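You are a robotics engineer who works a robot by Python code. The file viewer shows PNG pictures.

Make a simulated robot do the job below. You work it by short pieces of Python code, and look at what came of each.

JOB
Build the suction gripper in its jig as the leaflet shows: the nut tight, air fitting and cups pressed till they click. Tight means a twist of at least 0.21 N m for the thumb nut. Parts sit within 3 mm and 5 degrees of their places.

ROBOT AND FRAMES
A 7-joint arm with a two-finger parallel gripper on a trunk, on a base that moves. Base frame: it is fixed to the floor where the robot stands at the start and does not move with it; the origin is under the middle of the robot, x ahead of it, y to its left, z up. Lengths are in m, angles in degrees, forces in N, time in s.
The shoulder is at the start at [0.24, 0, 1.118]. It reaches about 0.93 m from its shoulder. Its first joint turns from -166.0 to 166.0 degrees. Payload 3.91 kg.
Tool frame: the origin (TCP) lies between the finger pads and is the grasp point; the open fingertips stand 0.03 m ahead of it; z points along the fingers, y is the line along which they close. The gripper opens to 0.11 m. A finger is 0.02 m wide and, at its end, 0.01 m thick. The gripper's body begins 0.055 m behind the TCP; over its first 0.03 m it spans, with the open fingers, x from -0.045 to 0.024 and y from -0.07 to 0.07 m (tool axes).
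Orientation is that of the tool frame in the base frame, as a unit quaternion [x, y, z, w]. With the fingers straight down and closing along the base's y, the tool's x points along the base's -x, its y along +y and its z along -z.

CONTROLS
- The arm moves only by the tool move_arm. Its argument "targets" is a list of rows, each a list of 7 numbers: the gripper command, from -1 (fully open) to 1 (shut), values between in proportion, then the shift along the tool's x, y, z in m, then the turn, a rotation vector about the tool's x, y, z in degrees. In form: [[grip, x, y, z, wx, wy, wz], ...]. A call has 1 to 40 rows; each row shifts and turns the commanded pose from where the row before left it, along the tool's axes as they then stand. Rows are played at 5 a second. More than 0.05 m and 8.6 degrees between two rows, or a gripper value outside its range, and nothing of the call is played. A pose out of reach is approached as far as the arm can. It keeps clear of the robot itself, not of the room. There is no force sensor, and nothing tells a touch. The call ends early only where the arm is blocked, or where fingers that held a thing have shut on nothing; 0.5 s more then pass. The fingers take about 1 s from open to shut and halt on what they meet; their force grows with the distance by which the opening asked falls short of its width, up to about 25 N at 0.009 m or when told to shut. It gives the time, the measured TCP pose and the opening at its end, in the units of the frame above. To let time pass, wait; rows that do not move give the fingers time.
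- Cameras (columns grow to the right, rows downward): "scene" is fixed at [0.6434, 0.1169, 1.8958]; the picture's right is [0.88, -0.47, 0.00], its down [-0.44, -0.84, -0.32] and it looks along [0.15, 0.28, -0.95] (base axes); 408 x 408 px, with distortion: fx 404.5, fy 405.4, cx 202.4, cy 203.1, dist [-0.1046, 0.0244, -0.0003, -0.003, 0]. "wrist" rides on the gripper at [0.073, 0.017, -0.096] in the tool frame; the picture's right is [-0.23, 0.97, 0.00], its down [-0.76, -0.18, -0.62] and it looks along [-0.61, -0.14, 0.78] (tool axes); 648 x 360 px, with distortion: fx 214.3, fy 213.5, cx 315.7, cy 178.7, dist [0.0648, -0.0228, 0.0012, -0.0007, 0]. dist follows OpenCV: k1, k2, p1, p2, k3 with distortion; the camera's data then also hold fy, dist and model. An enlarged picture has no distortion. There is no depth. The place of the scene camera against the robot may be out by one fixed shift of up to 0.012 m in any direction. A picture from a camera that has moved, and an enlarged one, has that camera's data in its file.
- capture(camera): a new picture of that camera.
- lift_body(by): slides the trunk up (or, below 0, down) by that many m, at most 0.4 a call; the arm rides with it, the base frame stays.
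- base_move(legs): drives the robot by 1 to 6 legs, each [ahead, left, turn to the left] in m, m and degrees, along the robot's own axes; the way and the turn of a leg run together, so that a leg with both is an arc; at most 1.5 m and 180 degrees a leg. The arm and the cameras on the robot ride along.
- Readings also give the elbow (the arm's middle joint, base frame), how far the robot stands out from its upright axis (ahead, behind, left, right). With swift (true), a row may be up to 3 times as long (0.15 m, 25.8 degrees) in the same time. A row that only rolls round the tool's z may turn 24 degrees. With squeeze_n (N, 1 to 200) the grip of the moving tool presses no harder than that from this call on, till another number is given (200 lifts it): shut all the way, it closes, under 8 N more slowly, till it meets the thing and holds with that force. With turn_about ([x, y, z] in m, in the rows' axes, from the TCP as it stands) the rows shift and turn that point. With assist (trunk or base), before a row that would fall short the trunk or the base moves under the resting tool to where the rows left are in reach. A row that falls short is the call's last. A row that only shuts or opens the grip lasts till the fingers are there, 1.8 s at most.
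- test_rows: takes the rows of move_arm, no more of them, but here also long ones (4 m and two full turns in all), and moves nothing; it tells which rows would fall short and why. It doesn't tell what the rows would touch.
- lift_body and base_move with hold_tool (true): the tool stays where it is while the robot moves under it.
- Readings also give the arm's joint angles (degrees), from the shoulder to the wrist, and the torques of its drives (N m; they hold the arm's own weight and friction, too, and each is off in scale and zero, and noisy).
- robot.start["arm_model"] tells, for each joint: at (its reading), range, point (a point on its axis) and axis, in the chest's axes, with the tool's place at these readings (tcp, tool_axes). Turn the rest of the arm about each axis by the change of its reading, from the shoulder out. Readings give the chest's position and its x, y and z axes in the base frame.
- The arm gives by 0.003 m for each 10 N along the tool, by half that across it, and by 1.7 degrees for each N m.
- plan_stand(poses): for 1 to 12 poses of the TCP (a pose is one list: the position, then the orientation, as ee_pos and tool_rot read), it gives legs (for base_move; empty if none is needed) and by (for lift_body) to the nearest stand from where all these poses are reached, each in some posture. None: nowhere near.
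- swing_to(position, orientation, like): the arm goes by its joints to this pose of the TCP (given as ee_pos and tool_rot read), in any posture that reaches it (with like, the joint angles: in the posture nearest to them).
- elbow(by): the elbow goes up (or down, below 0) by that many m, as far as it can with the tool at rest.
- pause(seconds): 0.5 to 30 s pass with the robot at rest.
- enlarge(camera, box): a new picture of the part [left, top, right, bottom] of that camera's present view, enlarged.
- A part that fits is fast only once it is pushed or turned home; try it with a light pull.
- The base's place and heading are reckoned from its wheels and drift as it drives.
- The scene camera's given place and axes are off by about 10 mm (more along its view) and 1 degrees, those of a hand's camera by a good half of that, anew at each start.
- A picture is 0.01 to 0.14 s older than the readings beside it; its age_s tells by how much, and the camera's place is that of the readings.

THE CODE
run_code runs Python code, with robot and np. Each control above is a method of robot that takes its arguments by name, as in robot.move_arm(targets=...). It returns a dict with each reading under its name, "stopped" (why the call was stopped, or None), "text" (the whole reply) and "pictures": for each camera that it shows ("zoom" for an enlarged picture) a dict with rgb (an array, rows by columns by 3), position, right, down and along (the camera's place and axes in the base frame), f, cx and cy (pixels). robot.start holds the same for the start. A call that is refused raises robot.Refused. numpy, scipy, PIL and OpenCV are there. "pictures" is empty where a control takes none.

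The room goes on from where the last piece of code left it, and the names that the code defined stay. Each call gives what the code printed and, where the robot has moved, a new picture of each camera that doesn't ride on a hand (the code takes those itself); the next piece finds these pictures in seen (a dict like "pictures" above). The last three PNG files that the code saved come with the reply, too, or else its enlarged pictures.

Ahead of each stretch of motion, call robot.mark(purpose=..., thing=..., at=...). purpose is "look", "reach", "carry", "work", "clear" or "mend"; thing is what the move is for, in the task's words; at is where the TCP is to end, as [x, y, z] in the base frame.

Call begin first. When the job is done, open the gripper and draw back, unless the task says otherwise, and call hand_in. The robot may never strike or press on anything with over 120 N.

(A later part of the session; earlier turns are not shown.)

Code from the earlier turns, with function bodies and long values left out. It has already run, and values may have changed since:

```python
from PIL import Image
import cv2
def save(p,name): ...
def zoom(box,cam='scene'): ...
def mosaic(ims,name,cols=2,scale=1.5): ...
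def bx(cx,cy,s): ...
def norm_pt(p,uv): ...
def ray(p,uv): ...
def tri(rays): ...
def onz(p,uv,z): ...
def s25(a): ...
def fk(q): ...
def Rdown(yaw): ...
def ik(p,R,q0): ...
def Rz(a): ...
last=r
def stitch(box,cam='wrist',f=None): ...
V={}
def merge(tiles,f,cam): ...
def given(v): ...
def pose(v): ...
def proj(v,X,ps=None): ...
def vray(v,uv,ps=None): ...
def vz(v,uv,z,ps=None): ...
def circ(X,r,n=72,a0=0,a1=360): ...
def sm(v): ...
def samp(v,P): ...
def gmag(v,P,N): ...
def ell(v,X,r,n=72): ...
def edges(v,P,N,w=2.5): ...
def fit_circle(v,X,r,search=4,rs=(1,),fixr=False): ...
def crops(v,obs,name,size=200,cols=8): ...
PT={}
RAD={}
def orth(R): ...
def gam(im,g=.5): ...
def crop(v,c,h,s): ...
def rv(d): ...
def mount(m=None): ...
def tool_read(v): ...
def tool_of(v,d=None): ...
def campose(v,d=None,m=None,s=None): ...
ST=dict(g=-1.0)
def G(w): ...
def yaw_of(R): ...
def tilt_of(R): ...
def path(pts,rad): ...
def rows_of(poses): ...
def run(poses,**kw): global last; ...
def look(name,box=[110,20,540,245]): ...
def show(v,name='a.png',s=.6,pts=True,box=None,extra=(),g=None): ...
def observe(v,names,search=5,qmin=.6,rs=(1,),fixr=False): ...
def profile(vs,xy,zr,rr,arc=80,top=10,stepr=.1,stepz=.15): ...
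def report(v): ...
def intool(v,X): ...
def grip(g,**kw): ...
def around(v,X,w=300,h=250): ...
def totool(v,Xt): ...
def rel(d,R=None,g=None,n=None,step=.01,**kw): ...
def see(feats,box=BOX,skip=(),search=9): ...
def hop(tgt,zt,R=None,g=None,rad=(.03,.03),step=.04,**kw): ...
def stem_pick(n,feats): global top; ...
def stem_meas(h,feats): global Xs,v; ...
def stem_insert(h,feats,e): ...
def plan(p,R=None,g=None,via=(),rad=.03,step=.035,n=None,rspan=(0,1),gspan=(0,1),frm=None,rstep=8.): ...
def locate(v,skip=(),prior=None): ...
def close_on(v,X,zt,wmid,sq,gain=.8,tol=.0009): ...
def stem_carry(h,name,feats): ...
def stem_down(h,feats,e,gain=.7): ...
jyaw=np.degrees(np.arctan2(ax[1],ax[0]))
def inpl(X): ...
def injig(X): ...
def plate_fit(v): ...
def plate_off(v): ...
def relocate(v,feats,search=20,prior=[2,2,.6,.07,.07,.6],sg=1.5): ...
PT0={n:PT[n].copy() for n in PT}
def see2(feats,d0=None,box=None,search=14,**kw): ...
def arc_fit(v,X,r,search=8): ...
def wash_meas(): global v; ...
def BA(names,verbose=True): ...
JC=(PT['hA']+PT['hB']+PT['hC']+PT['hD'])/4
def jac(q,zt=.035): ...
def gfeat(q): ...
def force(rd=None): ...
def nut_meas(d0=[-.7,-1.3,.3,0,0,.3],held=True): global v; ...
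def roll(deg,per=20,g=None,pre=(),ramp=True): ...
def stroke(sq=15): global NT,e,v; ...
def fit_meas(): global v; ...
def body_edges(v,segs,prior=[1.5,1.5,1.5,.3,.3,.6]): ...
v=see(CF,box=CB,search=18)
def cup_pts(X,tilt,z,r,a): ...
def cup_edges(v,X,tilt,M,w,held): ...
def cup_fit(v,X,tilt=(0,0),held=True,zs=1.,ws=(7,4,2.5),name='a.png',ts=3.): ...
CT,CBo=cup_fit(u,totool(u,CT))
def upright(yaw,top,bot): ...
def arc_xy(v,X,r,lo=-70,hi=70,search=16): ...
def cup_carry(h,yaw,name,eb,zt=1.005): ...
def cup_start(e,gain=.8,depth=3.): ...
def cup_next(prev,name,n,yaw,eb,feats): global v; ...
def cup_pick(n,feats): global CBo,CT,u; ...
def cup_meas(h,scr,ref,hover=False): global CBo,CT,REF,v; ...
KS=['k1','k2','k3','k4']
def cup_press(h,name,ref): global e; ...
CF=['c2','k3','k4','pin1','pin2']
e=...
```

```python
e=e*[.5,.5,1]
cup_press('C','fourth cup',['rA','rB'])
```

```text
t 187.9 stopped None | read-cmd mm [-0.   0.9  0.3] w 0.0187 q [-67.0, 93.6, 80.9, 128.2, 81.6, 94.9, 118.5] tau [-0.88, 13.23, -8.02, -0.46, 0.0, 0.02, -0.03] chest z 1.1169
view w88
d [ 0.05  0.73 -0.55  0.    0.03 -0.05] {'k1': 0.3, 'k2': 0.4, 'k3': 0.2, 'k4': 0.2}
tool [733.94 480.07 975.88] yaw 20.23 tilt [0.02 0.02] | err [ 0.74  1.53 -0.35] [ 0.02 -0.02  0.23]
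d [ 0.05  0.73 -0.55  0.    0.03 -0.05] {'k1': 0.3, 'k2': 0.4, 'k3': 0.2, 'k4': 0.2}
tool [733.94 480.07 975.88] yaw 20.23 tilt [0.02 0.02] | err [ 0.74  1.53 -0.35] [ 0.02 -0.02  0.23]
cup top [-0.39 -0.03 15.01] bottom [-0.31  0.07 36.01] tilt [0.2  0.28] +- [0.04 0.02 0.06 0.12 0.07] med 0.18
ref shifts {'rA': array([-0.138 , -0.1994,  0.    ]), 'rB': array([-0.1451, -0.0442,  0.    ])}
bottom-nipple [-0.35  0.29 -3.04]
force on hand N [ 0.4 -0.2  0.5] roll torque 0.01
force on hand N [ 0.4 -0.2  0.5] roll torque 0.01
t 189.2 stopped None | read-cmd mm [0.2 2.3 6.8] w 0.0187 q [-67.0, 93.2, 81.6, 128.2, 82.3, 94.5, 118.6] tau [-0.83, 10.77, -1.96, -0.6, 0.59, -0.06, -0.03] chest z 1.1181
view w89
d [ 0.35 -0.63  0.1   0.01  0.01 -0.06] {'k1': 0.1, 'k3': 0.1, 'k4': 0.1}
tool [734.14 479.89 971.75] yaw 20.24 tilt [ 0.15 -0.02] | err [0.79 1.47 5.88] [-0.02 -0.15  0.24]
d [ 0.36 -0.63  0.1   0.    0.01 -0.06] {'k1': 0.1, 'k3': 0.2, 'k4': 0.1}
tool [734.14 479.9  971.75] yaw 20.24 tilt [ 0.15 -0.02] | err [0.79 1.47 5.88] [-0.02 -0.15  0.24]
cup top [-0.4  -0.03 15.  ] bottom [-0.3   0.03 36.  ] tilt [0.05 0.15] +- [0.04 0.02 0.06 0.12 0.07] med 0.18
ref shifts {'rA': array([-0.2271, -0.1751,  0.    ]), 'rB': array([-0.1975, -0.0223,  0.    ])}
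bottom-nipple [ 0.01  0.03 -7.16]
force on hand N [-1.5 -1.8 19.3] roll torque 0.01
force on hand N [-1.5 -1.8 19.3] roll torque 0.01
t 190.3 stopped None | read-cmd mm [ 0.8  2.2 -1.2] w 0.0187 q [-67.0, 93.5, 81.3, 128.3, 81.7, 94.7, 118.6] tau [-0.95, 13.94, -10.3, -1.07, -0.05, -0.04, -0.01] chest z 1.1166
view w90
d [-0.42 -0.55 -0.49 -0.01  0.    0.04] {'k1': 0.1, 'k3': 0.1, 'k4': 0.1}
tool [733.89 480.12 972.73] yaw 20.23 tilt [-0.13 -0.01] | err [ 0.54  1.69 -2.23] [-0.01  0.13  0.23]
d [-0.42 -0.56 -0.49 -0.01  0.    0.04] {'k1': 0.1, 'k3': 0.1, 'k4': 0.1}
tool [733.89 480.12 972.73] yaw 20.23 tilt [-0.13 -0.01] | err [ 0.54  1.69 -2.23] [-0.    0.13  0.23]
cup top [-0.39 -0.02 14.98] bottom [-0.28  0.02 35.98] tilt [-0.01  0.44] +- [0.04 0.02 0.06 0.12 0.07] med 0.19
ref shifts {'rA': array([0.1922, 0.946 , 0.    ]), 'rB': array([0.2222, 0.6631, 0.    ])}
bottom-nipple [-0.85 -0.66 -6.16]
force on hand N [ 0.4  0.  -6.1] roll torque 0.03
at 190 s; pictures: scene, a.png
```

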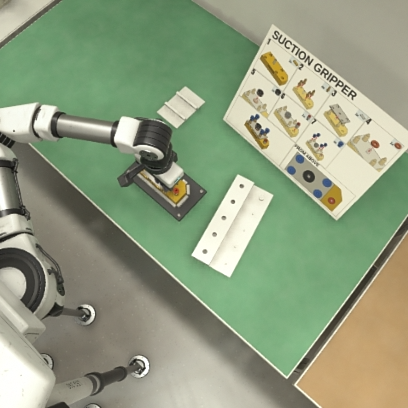

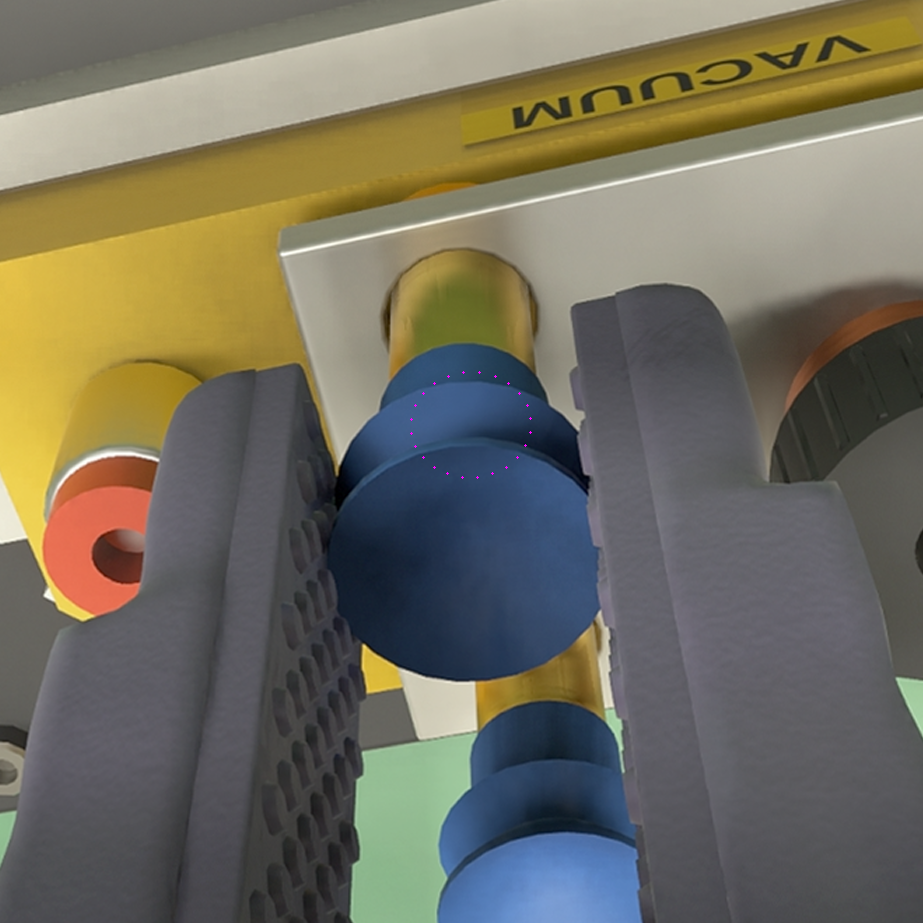

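```python
a,b_=V['w89'],V['w90']
def shift(X,h=45):
    c=proj(a,X).astype(int);T=a['rgb'][c[1]-h:c[1]+h,c[0]-h:c[0]+h];S=b_['rgb'][c[1]-h-15:c[1]+h+15,c[0]-h-15:c[0]+h+15]
    m=cv2.matchTemplate(S,T,cv2.TM_CCOEFF_NORMED);return np.array(cv2.minMaxLoc(m)[3])-15,round(float(m.max()),2)
for n,X in [('plate corner',JC+Rz(jyaw)@[-.052,.028,.009]),('stem C base',PT['hC']+Rz(jyaw)@[0,.006,.009]),('fitting',PT['h5']+Rz(jyaw)@[-.005,.005,.02]),('nut',PT['nh']),('k3',PT['k3']),('k4',PT['k4'])]: print(n,shift(X))
run([(ST['p']+[0,0,-.0015],ST['R'],1),(ST['p']+[0,0,-.003],ST['R'],1)])
e=cup_meas('C',KS,['rA','rB'])
```

```text
plate corner (array([-1,  0]), 0.99)
stem C base (array([0, 0]), 1.0)
fitting (array([-1,  0]), 0.99)
nut (array([-1,  0]), 0.99)
k3 (array([1, 2]), 1.0)
k4 (array([-1,  1]), 0.98)
t 191.0 stopped None | read-cmd mm [0.2 2.4 0.8] w 0.0187 q [-67.0, 93.4, 81.5, 128.5, 82.1, 94.5, 118.4] tau [-0.46, 13.25, -7.64, -0.48, 0.16, -0.16, -0.08] chest z 1.117
view w91
d [-0.4  -0.72  0.14 -0.    0.03 -0.  ] {'k1': 0.3, 'k2': 0.4, 'k3': 0.2, 'k4': 0.3}
tool [733.51 479.8  971.83] yaw 20.24 tilt [ 0.04 -0.04] | err [ 0.16  1.38 -0.13] [-0.04 -0.04  0.24]
d [-0.39 -0.72  0.14 -0.    0.03  0.  ] {'k1': 0.3, 'k2': 0.5, 'k3': 0.2, 'k4': 0.3}
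tool [733.51 479.81 971.82] yaw 20.24 tilt [ 0.04 -0.04] | err [ 0.17  1.38 -0.13] [-0.04 -0.04  0.24]
cup top [-0.39 -0.02 14.98] bottom [-0.25  0.01 35.98] tilt [-0.1   0.33] +- [0.04 0.02 0.06 0.12 0.07] med 0.19
ref shifts {'rA': array([-0.7318, -0.2624,  0.    ]), 'rB': array([-0.6968, -0.2956,  0.    ])}
bottom-nipple [-0.23  0.07 -7.06]
force on hand N [-0.6 -0.2  2. ] roll torque -0.04
at 191 s; pictures: scene, a.png
```

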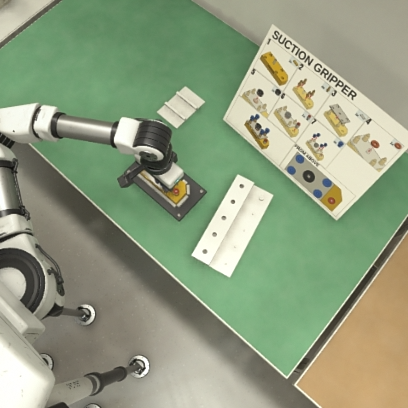

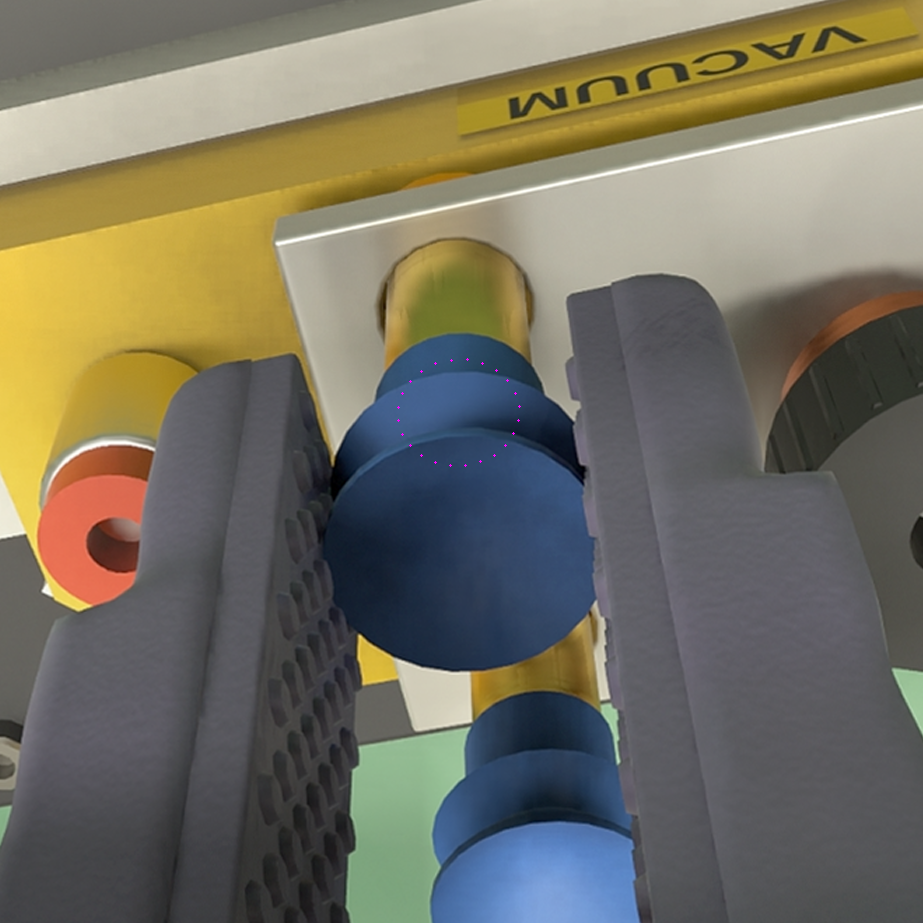

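```python
tgt=ST['p']+[0,0,.12]
robot.mark(purpose='clear',thing='fourth cup',at=list(tgt))
p0=(ST['p'],ST['R'],G(.031))
run([p0]+plan(tgt,g=-1,frm=p0,gspan=(.25,1),step=.025))
v=see2(KS,[-.3,0,0,0,0,0],box=[160,0,540,200],sg=.6,prior=[1,1,.7,.06,.06,.08])
sc=stitch([118,135,218,230],'scene');sc['pose']=campose(sc);sc['obs']={}
for n in ['rA','rB','rC','rD','nh','fh']:
    rays=[]
    for w in [v,sc,V['w91']]:
        u_=proj(w,PT[n]);o=fit_circle(w,PT[n],RAD[n],8,fixr=True)
        if o and o['q']>.7: rays.append(vray(w,o['uv']))
    o=fit_circle(v,PT[n],RAD[n],8,fixr=True)
    print(n,'on plane',((o['X']-PT[n])*1e3).round(2),round(o['q'],2),'tri',((tri(rays)[0]-PT[n])*1e3).round(2) if len(rays)>1 else None,len(rays))
    if n[0]=='r': cup_fit(v,o['X'],held=False,name=None,ws=(3,2.5),zs=.3)
show(v,'a.png',s=1,box=around(v,JC-[0,.012,0],650,450),pts=False);show(sc,'b.png',s=1.5,pts=False);
```

```text
t 193.7 stopped None | read-cmd mm [1.2 0.5 1.1] w 0.1092 q [-66.8, 104.7, 68.1, 121.5, 65.8, 99.9, 120.7] tau [-0.14, 13.48, -8.01, -2.85, -0.03, -0.01, -0.03] chest z 1.1166
view w92
d [-0.57 -0.42 -0.23  0.01  0.02 -0.1 ] {'k1': 0.2, 'k2': 0.1, 'k3': 0.1, 'k4': 0.4}
tool [ 733.74  479.26 1092.43] yaw 20.26 tilt [ 0.24 -0.12] | err [0.39 0.83 0.47] [-0.12 -0.24  0.26]
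d [-0.57 -0.42 -0.23  0.01  0.02 -0.1 ] {'k1': 0.2, 'k2': 0.1, 'k3': 0.1, 'k4': 0.4}
tool [ 733.74  479.26 1092.43] yaw 20.26 tilt [ 0.24 -0.12] | err [0.39 0.83 0.47] [-0.12 -0.24  0.26]
rA on plane [-0.75 -0.24  0.  ] 0.96 tri [-0.61 -0.16 -0.25] 3
cup top [ -0.2   76.82 135.42] bottom [ -0.19  76.88 156.42] tilt [ 0.01 -0.15] +- [0.04 0.07 0.18 0.11 0.14] med 0.16
rB on plane [-0.66 -0.27  0.  ] 1.0 tri [-0.64 -0.24 -0.07] 2
cup top [-36.2   76.55 135.55] bottom [-36.17  76.61 156.55] tilt [ 0.02 -0.12] +- [0.07 0.08 0.18 0.14 0.15] med 0.11
rC on plane [-0.79 -0.27  0.  ] 0.85 tri None 1
cup top [  0.22   0.95 135.71] bottom [  0.35   1.11 156.71] tilt [0.15 0.23] +- [0.07 0.03 0.19 0.31 0.13] med 0.24
rD on plane [-0.72 -0.37  0.  ] 0.94 tri [-0.65 -0.28 -0.18] 2
cup top [-35.72   0.62 135.77] bottom [-35.7    0.68 156.77] tilt [ 0.   -0.15] +- [0.09 0.04 0.19 0.17 0.12] med 0.13
nh on plane [-0.45 -0.08  0.  ] 0.94 tri [-0.45 -0.12  0.21] 3
fh on plane [-0.36 -0.27  0.  ] 0.97 tri [-0.45 -0.23  0.34] 2
at 194 s; pictures: scene, a.png, b.png
```

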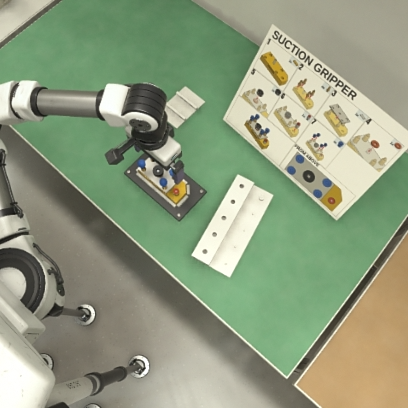

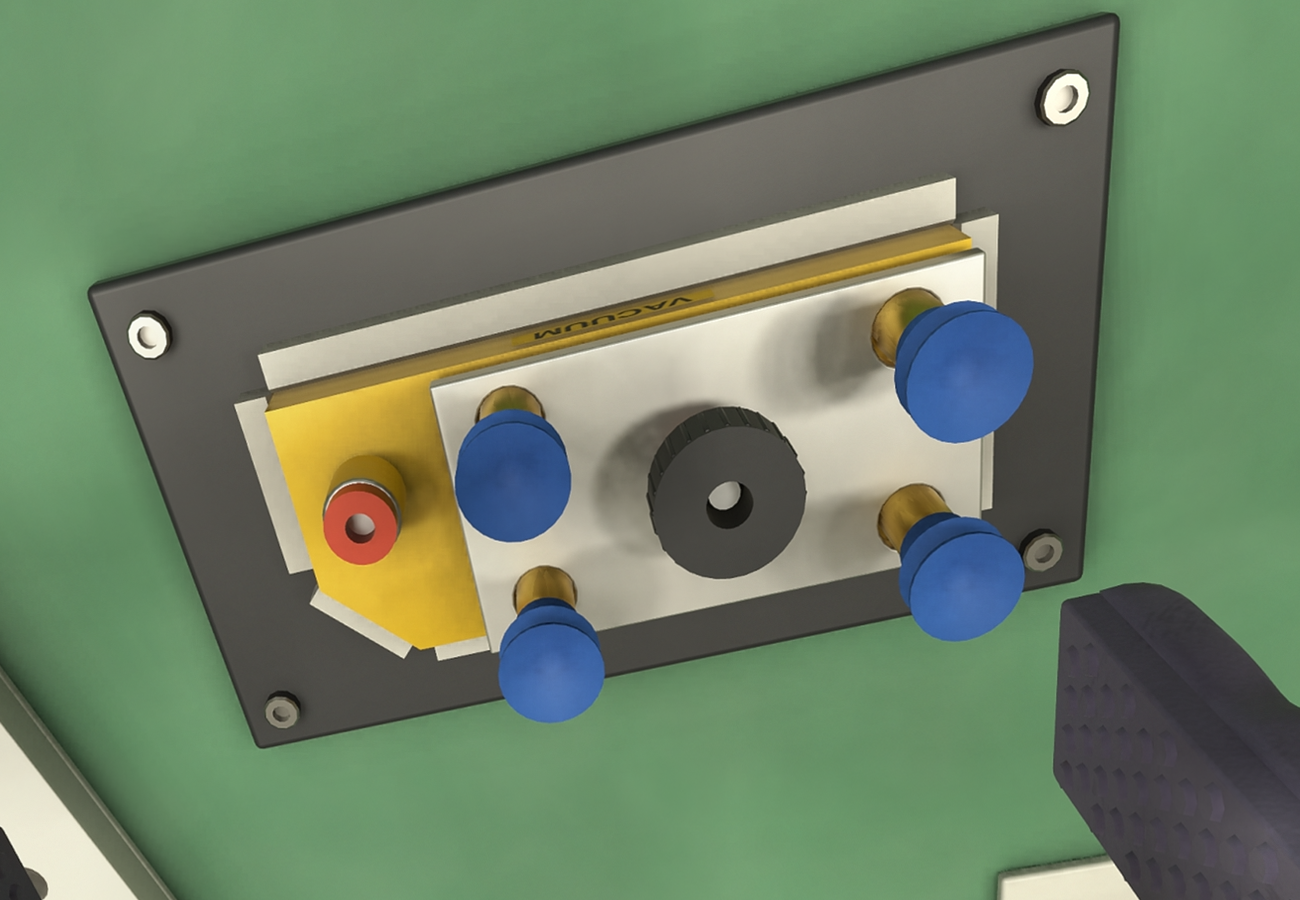

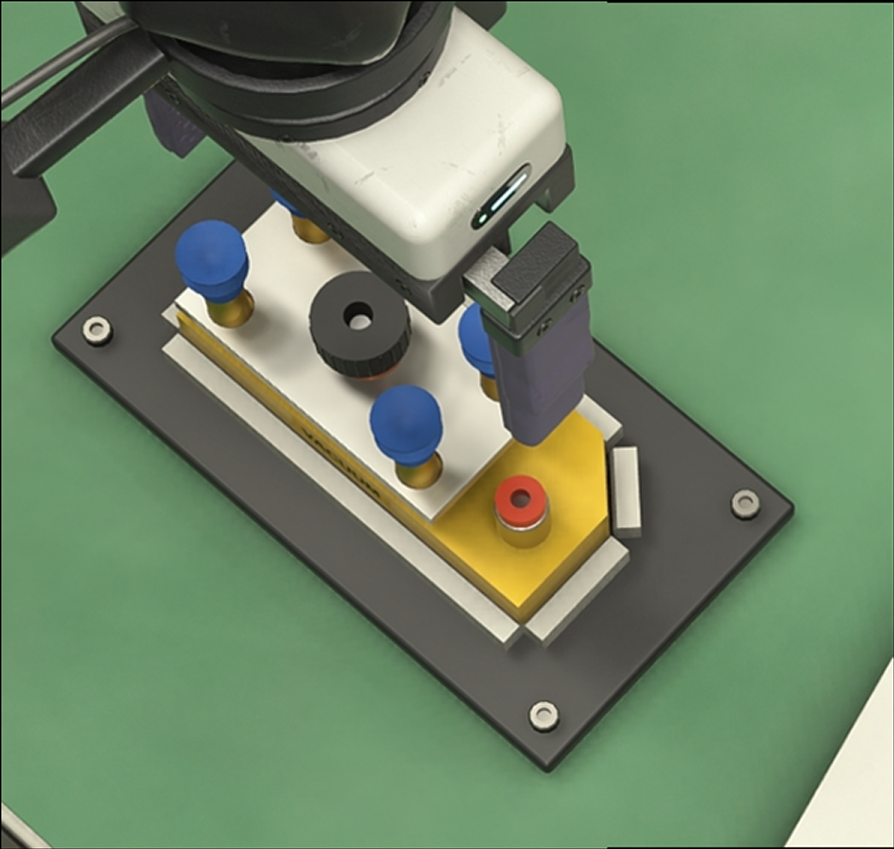

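Request:
hand_in()

```text
Handed in.
```

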